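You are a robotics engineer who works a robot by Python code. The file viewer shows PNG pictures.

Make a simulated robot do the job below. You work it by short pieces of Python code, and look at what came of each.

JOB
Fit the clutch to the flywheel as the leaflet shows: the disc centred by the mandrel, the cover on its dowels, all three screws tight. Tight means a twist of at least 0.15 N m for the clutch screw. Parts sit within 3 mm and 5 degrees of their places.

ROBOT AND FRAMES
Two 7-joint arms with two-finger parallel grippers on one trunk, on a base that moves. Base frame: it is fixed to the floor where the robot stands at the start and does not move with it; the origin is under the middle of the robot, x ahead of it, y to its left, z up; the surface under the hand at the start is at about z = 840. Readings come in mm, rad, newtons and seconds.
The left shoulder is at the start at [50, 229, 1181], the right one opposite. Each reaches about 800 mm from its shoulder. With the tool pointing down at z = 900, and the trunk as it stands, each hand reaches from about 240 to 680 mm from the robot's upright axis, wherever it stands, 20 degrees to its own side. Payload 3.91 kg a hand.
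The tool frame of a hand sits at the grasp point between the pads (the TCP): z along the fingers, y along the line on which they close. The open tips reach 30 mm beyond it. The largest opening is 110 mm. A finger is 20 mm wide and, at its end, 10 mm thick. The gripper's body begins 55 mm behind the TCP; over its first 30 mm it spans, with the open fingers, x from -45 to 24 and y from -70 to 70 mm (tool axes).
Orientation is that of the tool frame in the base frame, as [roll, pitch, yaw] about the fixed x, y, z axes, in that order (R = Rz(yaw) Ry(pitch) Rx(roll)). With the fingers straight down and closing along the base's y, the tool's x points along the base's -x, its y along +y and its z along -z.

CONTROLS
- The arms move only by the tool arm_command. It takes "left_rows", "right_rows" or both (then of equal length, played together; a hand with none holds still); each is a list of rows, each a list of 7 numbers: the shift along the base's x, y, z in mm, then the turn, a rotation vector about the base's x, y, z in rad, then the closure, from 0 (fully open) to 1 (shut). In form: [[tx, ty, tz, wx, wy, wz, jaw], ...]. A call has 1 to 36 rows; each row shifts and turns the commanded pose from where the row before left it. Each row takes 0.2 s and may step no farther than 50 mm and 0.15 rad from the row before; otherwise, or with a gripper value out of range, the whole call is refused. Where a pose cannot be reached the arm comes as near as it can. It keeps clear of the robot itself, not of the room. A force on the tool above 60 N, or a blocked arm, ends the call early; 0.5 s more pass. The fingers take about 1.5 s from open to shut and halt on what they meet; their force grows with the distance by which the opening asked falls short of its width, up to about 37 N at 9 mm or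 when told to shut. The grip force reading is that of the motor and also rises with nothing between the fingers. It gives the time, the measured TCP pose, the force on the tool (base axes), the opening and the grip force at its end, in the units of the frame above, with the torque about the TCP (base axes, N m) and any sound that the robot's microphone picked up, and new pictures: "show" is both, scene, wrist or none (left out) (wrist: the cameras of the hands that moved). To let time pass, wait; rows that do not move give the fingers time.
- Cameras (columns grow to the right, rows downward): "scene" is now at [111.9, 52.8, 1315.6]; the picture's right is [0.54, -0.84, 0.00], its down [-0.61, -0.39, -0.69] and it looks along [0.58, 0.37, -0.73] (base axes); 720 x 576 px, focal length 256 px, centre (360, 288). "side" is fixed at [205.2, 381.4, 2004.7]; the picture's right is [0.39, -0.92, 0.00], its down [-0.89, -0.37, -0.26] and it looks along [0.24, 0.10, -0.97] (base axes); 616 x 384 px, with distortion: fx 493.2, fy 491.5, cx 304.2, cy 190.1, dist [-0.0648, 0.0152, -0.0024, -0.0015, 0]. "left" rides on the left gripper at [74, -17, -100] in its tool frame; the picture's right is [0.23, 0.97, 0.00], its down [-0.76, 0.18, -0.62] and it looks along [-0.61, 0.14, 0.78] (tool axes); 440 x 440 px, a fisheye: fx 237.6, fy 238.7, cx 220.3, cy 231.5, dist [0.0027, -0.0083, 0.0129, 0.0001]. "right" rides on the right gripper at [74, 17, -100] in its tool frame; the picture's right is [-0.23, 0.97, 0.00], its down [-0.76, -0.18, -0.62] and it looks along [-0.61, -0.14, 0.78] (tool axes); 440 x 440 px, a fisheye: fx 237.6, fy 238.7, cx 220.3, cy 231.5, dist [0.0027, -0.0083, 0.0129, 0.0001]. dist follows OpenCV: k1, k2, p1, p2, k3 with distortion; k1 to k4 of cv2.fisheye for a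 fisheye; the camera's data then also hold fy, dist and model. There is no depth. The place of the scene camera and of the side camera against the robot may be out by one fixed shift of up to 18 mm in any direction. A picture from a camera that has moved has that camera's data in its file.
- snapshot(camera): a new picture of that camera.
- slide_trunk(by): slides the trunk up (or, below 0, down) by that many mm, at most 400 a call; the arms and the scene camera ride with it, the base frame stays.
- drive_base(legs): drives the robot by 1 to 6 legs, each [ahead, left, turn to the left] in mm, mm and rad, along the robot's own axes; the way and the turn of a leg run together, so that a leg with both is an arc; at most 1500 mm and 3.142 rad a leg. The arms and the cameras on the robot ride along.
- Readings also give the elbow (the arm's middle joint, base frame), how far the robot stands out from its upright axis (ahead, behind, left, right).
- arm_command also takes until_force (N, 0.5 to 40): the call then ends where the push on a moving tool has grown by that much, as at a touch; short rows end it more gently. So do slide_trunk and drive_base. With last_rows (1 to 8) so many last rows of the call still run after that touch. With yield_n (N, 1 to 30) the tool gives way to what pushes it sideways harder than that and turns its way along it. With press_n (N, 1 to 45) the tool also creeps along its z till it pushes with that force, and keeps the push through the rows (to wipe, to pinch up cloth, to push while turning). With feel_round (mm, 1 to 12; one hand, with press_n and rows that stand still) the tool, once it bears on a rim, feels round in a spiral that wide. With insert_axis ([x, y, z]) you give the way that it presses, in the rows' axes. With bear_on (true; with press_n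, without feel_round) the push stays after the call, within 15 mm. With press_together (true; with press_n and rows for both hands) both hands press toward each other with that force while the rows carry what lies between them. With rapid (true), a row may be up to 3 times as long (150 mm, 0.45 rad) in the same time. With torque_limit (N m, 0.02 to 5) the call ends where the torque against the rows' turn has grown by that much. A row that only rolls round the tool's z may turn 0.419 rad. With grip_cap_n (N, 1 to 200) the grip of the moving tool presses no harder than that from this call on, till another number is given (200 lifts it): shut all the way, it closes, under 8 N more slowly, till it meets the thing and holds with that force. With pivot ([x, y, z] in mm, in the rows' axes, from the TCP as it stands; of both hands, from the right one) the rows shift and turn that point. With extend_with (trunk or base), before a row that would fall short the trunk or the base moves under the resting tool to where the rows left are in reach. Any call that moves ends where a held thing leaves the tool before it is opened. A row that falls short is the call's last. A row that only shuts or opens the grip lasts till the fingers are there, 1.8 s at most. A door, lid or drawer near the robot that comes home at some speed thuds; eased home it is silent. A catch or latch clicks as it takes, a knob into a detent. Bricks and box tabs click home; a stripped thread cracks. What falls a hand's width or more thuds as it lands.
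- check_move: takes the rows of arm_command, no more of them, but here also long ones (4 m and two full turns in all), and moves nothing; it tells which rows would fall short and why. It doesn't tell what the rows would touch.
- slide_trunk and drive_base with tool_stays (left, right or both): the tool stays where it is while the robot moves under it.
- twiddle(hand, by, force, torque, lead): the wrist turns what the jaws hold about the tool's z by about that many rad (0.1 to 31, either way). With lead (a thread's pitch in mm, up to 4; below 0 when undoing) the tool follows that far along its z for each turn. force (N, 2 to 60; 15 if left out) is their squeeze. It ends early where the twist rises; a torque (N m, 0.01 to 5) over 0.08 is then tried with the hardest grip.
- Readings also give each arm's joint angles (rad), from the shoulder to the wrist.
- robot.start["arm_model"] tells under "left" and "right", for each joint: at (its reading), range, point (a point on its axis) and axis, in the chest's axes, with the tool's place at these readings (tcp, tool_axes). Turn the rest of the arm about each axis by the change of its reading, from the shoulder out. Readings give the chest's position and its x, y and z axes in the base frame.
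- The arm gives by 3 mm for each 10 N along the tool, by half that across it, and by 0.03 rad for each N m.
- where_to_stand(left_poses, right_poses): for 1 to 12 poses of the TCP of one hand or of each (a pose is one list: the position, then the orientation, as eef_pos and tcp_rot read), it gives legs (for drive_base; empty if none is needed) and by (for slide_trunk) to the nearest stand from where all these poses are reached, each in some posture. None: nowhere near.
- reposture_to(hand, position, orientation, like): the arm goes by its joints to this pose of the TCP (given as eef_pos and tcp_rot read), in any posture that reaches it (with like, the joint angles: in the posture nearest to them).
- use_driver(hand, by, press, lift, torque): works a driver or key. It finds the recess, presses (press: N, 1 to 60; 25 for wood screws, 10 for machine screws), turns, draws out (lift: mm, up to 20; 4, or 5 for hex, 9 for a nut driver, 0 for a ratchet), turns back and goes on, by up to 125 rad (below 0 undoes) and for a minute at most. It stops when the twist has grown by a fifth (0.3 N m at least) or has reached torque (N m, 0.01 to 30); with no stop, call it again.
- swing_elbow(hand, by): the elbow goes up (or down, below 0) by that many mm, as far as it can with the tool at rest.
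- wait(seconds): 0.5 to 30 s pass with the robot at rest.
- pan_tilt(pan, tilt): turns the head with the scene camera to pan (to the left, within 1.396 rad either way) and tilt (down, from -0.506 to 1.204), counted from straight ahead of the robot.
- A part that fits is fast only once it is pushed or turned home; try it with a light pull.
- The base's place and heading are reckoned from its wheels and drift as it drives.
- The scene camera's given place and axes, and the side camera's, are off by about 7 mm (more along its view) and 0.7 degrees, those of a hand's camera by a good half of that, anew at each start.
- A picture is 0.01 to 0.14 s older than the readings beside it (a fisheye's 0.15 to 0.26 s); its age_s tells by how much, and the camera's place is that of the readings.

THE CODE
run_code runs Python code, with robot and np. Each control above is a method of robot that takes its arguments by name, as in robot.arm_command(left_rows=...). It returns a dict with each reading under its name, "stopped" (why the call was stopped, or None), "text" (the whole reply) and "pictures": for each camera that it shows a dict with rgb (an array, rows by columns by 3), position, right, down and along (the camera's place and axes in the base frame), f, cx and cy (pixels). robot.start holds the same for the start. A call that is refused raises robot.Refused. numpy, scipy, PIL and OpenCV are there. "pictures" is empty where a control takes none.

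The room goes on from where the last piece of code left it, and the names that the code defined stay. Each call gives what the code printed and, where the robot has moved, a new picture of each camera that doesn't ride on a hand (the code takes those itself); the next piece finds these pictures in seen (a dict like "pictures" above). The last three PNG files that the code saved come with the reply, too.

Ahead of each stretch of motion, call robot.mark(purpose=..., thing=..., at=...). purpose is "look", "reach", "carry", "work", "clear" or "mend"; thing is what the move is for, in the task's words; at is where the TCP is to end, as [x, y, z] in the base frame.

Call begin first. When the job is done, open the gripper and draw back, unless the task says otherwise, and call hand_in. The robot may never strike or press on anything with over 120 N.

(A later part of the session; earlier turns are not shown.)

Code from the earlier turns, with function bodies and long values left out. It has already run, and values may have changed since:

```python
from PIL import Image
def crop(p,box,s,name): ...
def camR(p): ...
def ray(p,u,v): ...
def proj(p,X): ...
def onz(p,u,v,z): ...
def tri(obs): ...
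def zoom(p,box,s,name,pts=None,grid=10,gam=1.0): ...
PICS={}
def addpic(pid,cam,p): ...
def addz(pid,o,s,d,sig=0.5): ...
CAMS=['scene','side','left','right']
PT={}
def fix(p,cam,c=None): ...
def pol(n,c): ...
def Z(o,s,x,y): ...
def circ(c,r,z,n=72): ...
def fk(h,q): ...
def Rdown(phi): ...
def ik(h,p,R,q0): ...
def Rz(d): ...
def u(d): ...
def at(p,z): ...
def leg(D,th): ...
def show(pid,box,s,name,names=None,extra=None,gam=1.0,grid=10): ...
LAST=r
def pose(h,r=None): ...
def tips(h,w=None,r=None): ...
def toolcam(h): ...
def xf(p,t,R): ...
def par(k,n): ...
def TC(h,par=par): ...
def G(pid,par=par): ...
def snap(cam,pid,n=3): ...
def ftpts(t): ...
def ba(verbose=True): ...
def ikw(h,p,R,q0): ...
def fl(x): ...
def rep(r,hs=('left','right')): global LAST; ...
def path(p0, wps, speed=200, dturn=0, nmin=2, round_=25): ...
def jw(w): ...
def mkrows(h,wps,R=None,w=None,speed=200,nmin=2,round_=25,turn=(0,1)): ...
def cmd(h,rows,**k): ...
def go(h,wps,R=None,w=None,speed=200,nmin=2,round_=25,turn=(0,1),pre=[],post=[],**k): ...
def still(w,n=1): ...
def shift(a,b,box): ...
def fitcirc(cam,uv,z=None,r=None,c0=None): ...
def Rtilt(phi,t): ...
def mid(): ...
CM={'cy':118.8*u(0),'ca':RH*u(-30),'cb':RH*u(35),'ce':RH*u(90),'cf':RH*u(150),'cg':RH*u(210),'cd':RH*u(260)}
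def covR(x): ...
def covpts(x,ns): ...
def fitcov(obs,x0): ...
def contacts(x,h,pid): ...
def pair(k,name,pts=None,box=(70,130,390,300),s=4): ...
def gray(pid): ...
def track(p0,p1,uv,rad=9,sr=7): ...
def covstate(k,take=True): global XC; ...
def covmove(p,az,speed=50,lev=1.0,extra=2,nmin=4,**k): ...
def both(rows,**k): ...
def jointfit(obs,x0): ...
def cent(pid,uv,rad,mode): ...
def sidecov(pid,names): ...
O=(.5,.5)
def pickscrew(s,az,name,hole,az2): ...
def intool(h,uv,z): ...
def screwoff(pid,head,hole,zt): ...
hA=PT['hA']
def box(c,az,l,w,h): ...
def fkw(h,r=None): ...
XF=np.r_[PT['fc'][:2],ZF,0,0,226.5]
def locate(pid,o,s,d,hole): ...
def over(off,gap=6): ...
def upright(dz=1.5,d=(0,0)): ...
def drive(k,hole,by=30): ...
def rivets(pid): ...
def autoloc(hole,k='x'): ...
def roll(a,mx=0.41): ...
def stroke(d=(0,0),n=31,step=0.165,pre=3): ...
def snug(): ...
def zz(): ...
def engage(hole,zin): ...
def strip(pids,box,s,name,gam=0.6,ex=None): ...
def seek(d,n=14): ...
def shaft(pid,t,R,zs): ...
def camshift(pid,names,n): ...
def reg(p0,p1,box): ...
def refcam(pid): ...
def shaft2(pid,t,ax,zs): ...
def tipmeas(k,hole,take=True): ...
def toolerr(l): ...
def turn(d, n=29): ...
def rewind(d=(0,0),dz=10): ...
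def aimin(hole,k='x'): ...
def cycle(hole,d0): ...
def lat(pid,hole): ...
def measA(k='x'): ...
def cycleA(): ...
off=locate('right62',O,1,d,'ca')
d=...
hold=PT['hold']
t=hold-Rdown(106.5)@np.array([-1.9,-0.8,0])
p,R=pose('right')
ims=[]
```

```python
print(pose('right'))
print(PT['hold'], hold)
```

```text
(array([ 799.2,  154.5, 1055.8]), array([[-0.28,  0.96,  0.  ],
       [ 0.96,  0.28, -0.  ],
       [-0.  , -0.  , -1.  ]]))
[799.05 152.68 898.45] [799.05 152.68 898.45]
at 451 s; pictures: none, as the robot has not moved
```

```python
from PIL import Image
pr=snap('right','right64',3); ps=snap('scene','scene64',3); pd=snap('side','side64',3)
p,R=pose('right'); tip=p+R[:,2]*145.5
for pid in ('right64','scene64','side64'):
    print(pid, proj(G(pid),[hold,tip,p]))
c=proj(G('right64'),[hold])[0]; 
show('right64',(int(c[0])-50,int(c[1])-50,int(c[0])+50,int(c[1])+50),8,'a.png',['hold'],extra=[tip])
c=proj(G('scene64'),[hold])[0]; 
show('scene64',(int(c[0])-40,int(c[1])-50,int(c[0])+40,int(c[1])+30),10,'b.png',['hold'],extra=[tip])
Image.fromarray(ps['rgb']).save('c.png')
```

```text
right64 [[221.8  134.69]
 [222.22 136.71]
 [225.49 220.92]]
scene64 [[580.54 281.31]
 [583.37 277.28]
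 [636.33 219.66]]
side64 [[484.66 119.43]
 [485.95 117.23]
 [510.09  90.07]]
at 451 s; pictures: a.png, b.png, c.png
```

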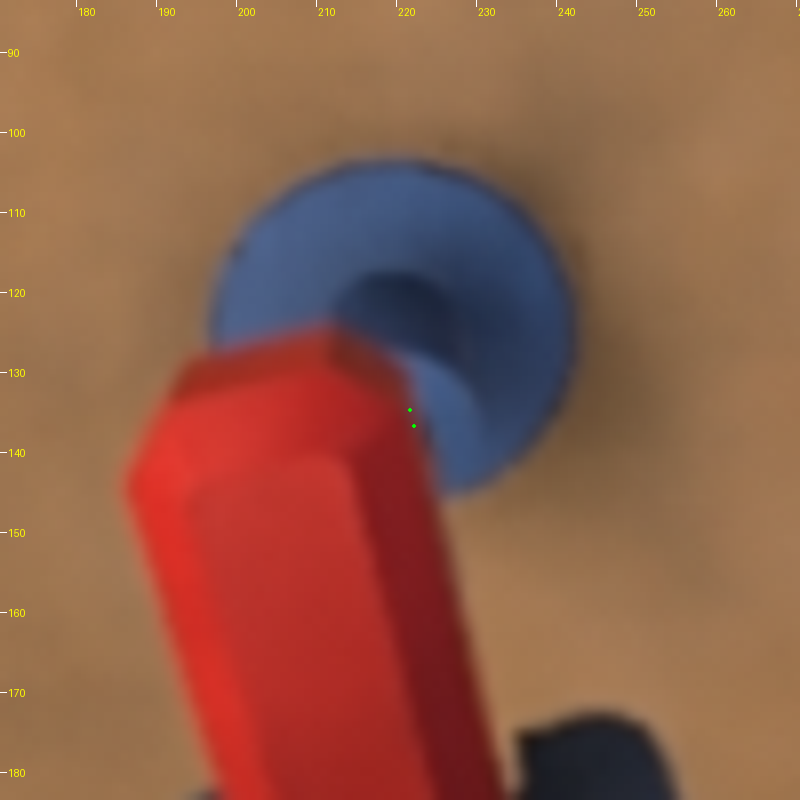

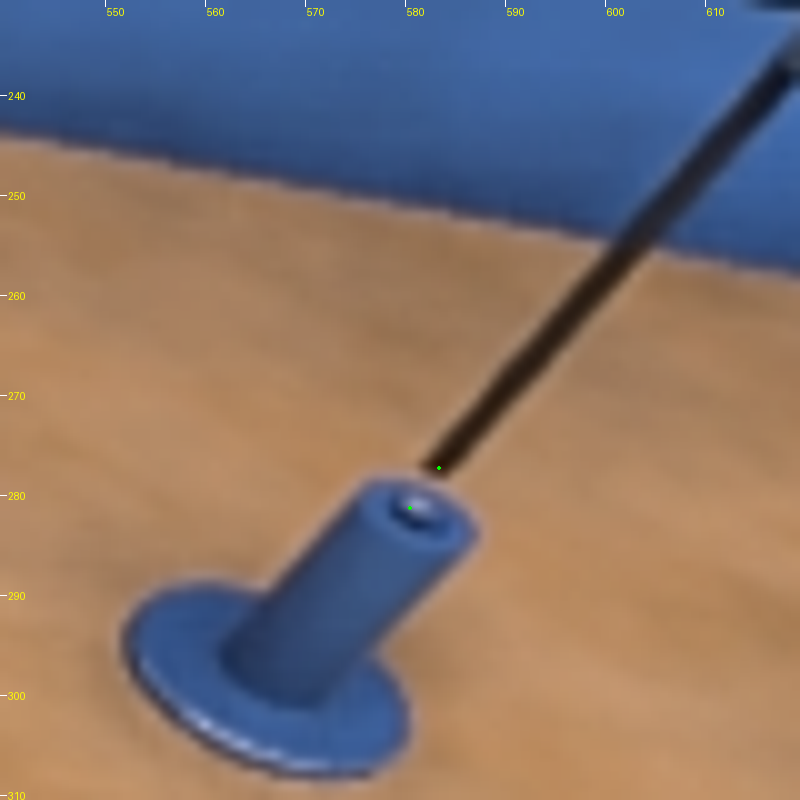

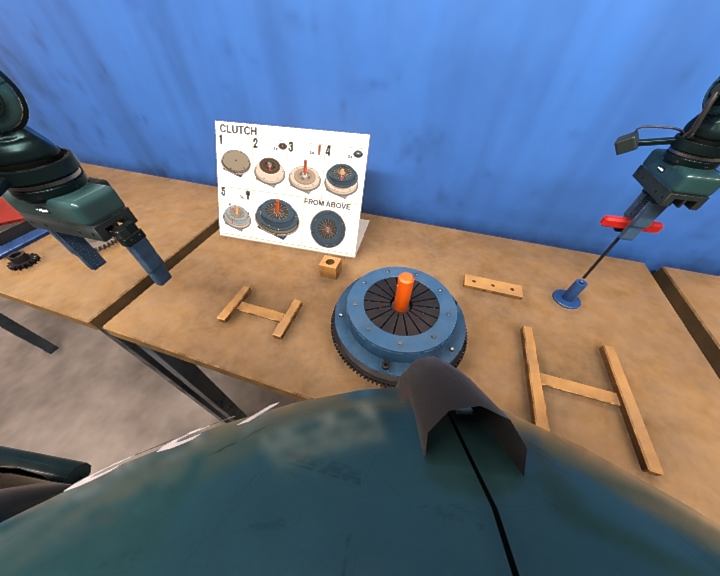

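```python
robot.mark(purpose='carry',thing='hex key',at=[798.5,152,990.5])
rows=[[-0.5,-1.5,-2,0,0,0,1],[-0.3,-1.0,-3,0,0,0,1]]+[[0,0,-4,0,0,0,1]]*3+[[0,0,-5,0,0,0,1]]*8+[[0,0,-3,0,0,0,1]]*2+[[0,0,-2,0,0,0,1]]*3
r=cmd('right',rows,until_force=5)
```

```text
t 455.1 stopped stopped in row 18 (right hand): the force on the tool changed by as much as was asked; the commanded pose now lies on the row's line, as far along as the tool got
right [798.  152.1 990.4] az 106.51 lean [ 0.13 -0.32] F [-0.3, -1.4, 0.7] T [-0.08, 0.02, 0.0] w 15.4 37.4 q [1.539, 0.812, -1.524, 0.955, -1.609, 1.578, -1.267]
right joints allow a turn about the tool's z of : [4.189, -1.571]
stopped in row 18 (right hand) : the force on the tool changed by as much as was asked; the commanded pose now lies on the row's line, as far along as the tool got
at 455 s; pictures: scene, side
```

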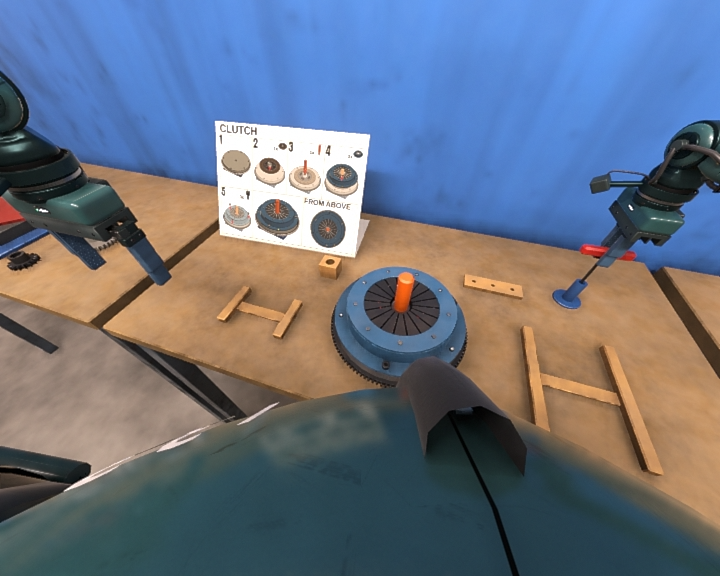

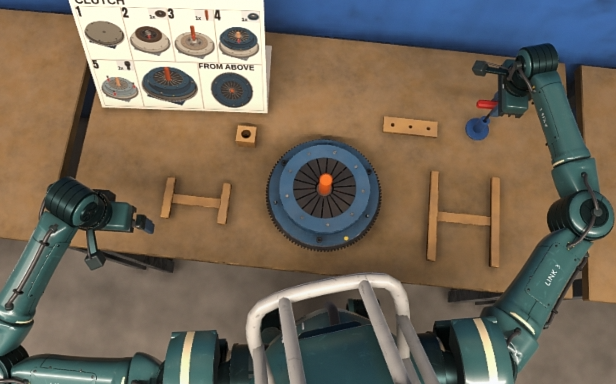

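```python
p,R=pose('right')
rows=still(50,1)+mkrows('right',[at(p,1085),np.array([620,130,1095.])],None,lambda s:50+60*min(1,s*1.5),200,2,25,(0,1))
print(np.round(rows,2))
print(robot.check_move(right_rows=rows)['text'])
```

```text
[[  0.     0.     0.     0.     0.     0.     0.55]
 [  0.     0.    12.64   0.     0.     0.     0.51]
 [  0.     0.    25.28   0.     0.     0.     0.43]
 [ -0.49  -0.06  37.89   0.     0.     0.     0.31]
 [-27.24  -3.38  20.36   0.     0.     0.     0.19]
 [-37.57  -4.66   2.11   0.     0.     0.     0.08]
 [-37.57  -4.66   2.11   0.     0.     0.     0.  ]
 [-37.57  -4.66   2.11   0.     0.     0.     0.  ]
 [-25.04  -3.11   1.41   0.     0.     0.     0.  ]
 [-12.52  -1.55   0.7    0.     0.     0.     0.  ]]
every row is in reach
at 455 s; pictures: scene, side
```

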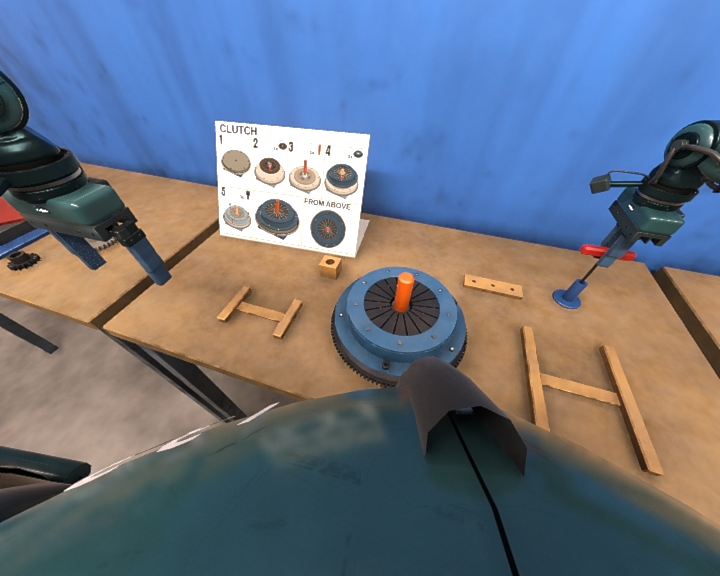

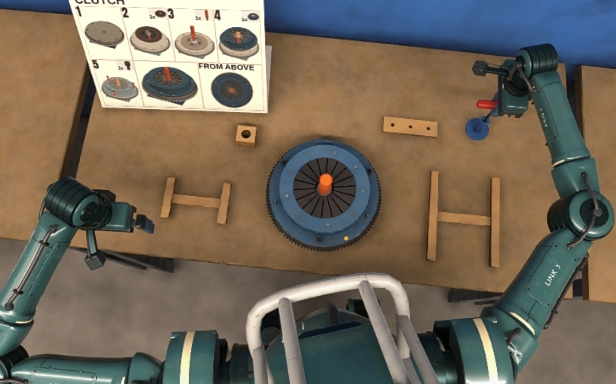

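```python
robot.mark(purpose='clear',thing='hex key',at=[620,130,1095])
r=cmd('right',rows)
ps=snap('scene','scene65',4); pd=snap('side','side65',4)
im=Image.fromarray(ps['rgb'])
im.crop((205,110,385,270)).resize((1080,960),Image.BICUBIC).save('a.png')
im.crop((320,250,480,400)).resize((1120,1050),Image.BICUBIC).save('b.png')
Image.fromarray(pd['rgb']).crop((255,125,395,260)).resize((1120,1080),Image.BICUBIC).save('c.png')
```

```text
t 458.2 stopped None
right [ 619.8  130.6 1096.3] az 106.63 lean [ 0.08 -0.15] F [-0.2, 0.9, -0.4] T [0.01, -0.01, -0.02] w 109.9 0.0 q [1.696, 1.251, -1.395, 1.873, -1.445, 1.843, -0.771]
right joints allow a turn about the tool's z of : [3.665, -2.094]
at 458 s; pictures: scene, side, a.png, b.png, c.png
```

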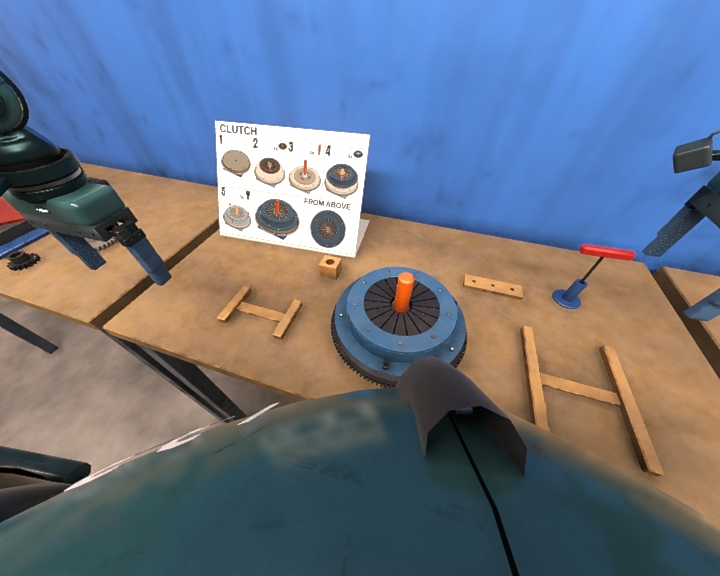

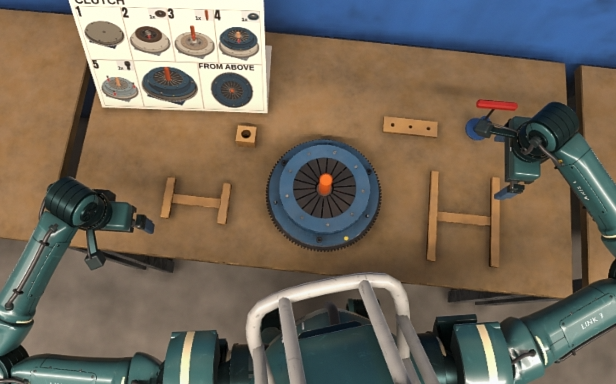

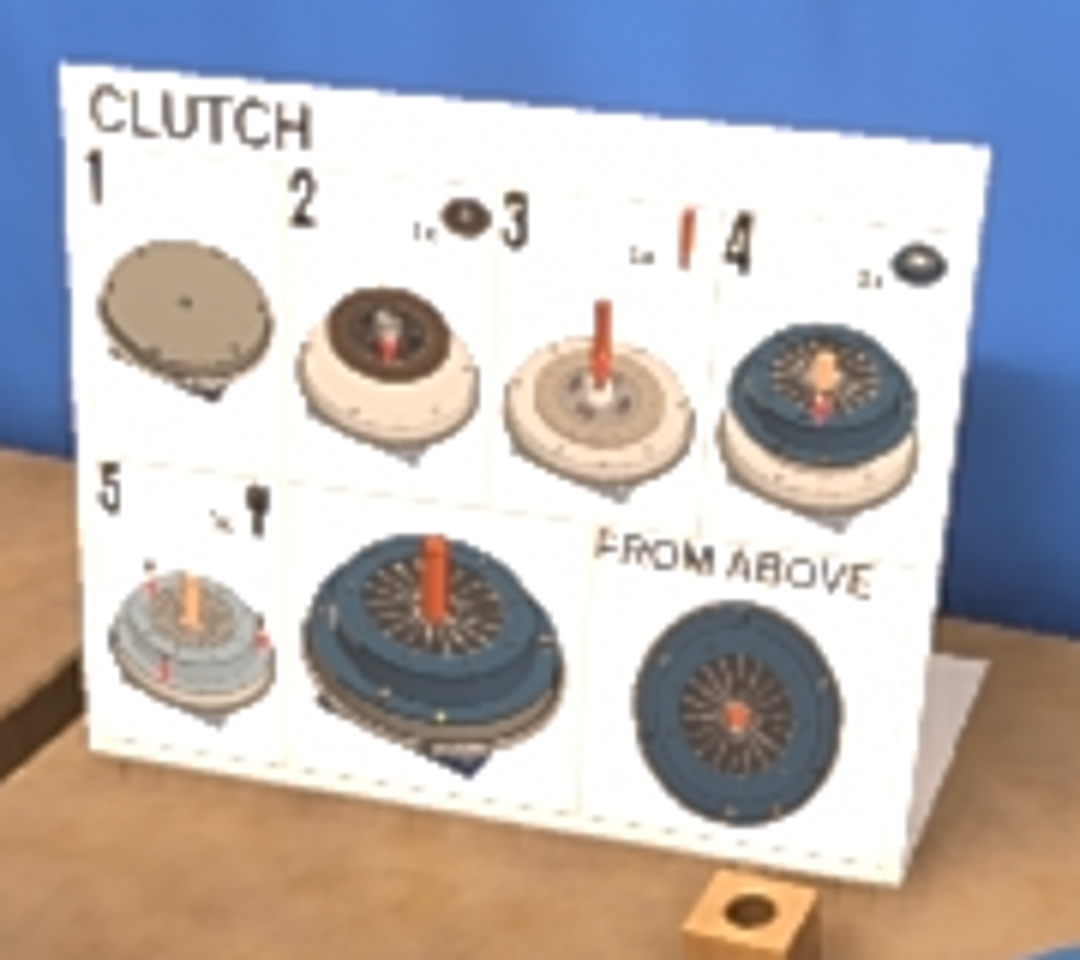

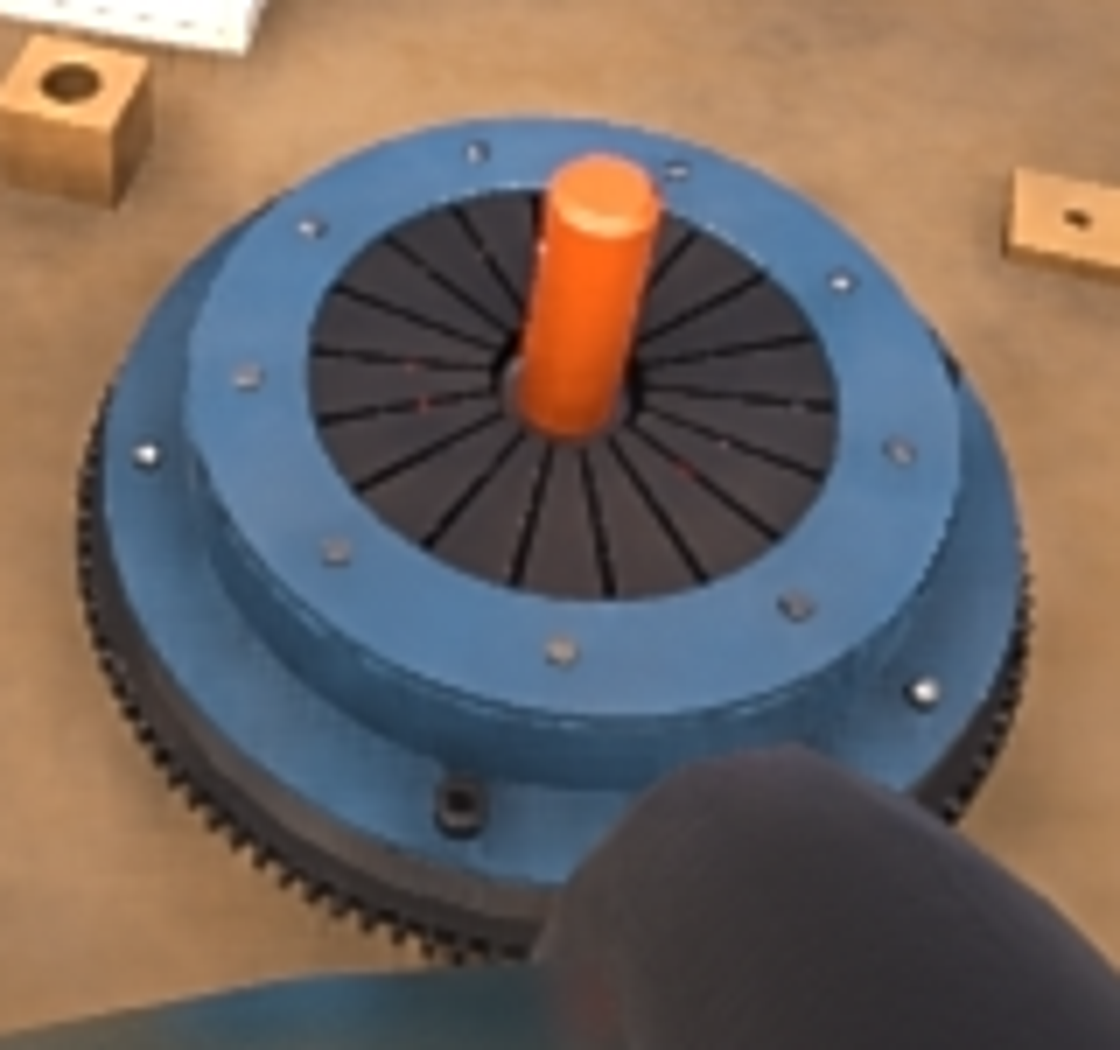

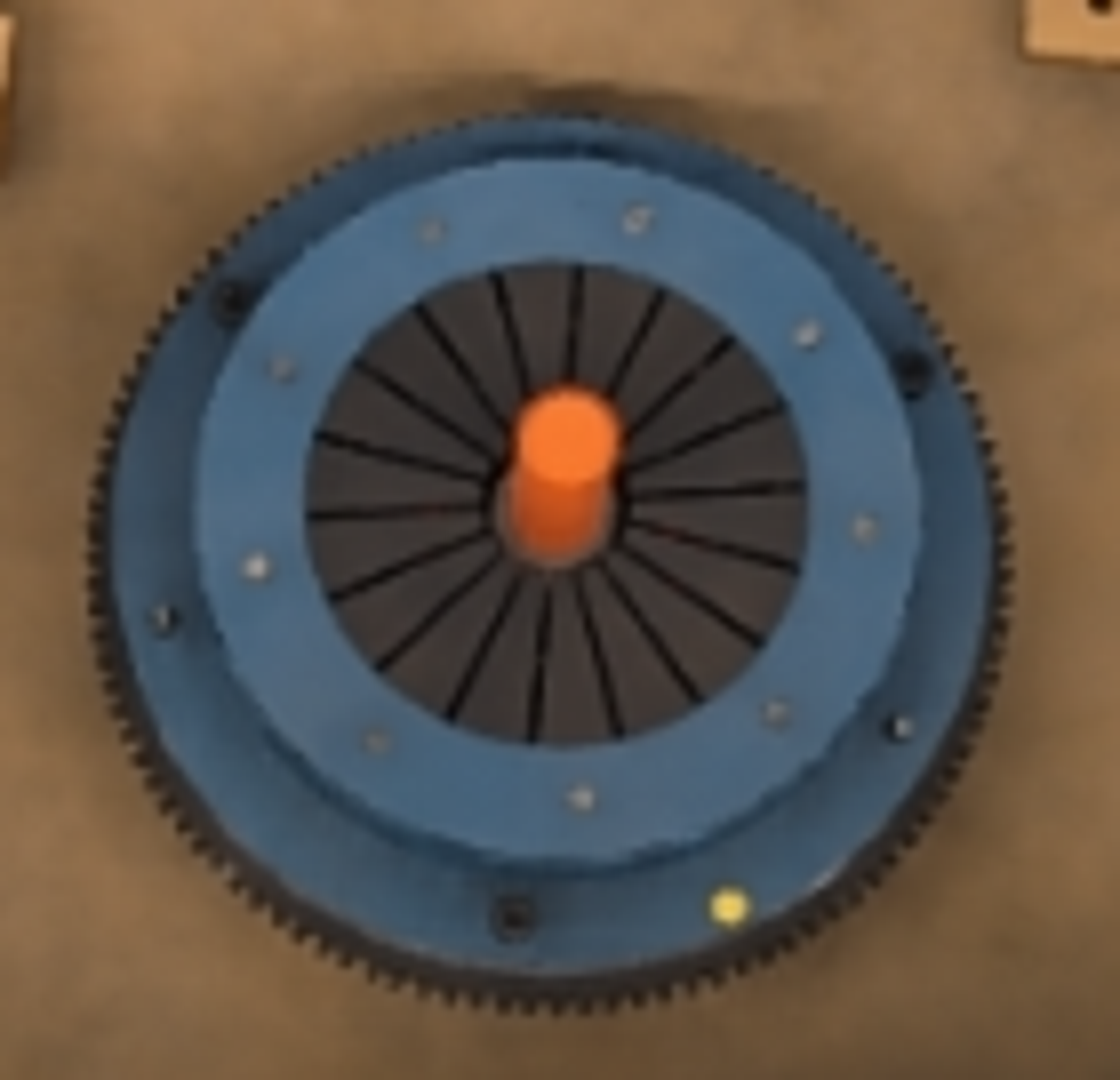

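```python
a=robot.start['pictures']['side']['rgb']; b=pd['rgb']
Image.fromarray(np.vstack([a[:300],b[:300]])).resize((1232,1200),Image.BICUBIC).save('a.png')
```

```text
at 458 s; pictures: a.png
```

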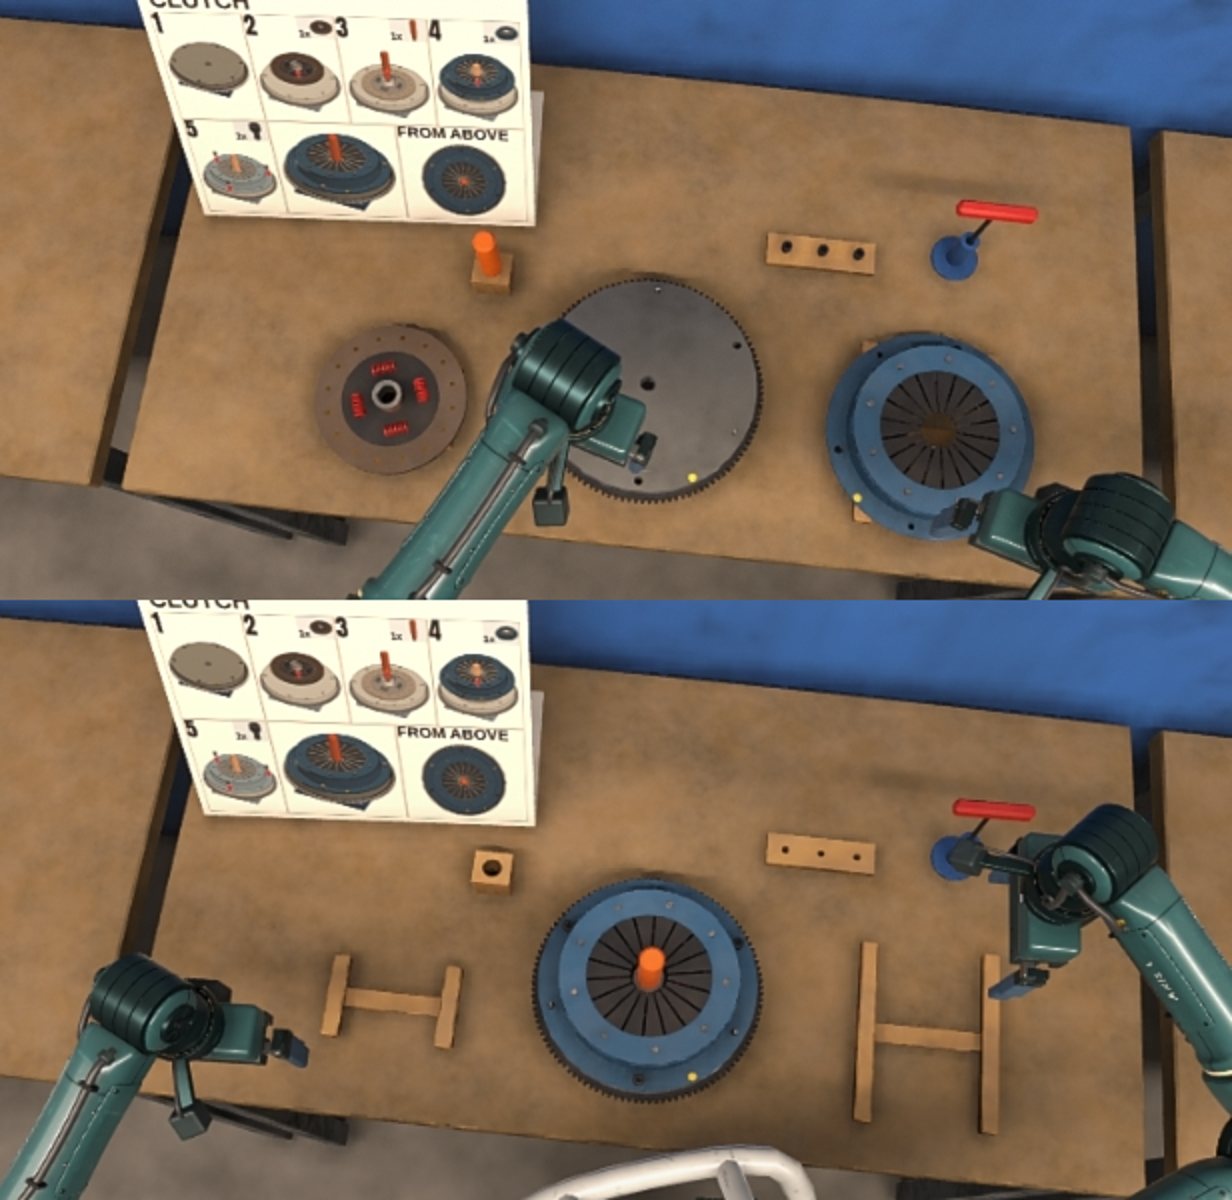

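Request:
hand_in()

```text
Handed in.
```

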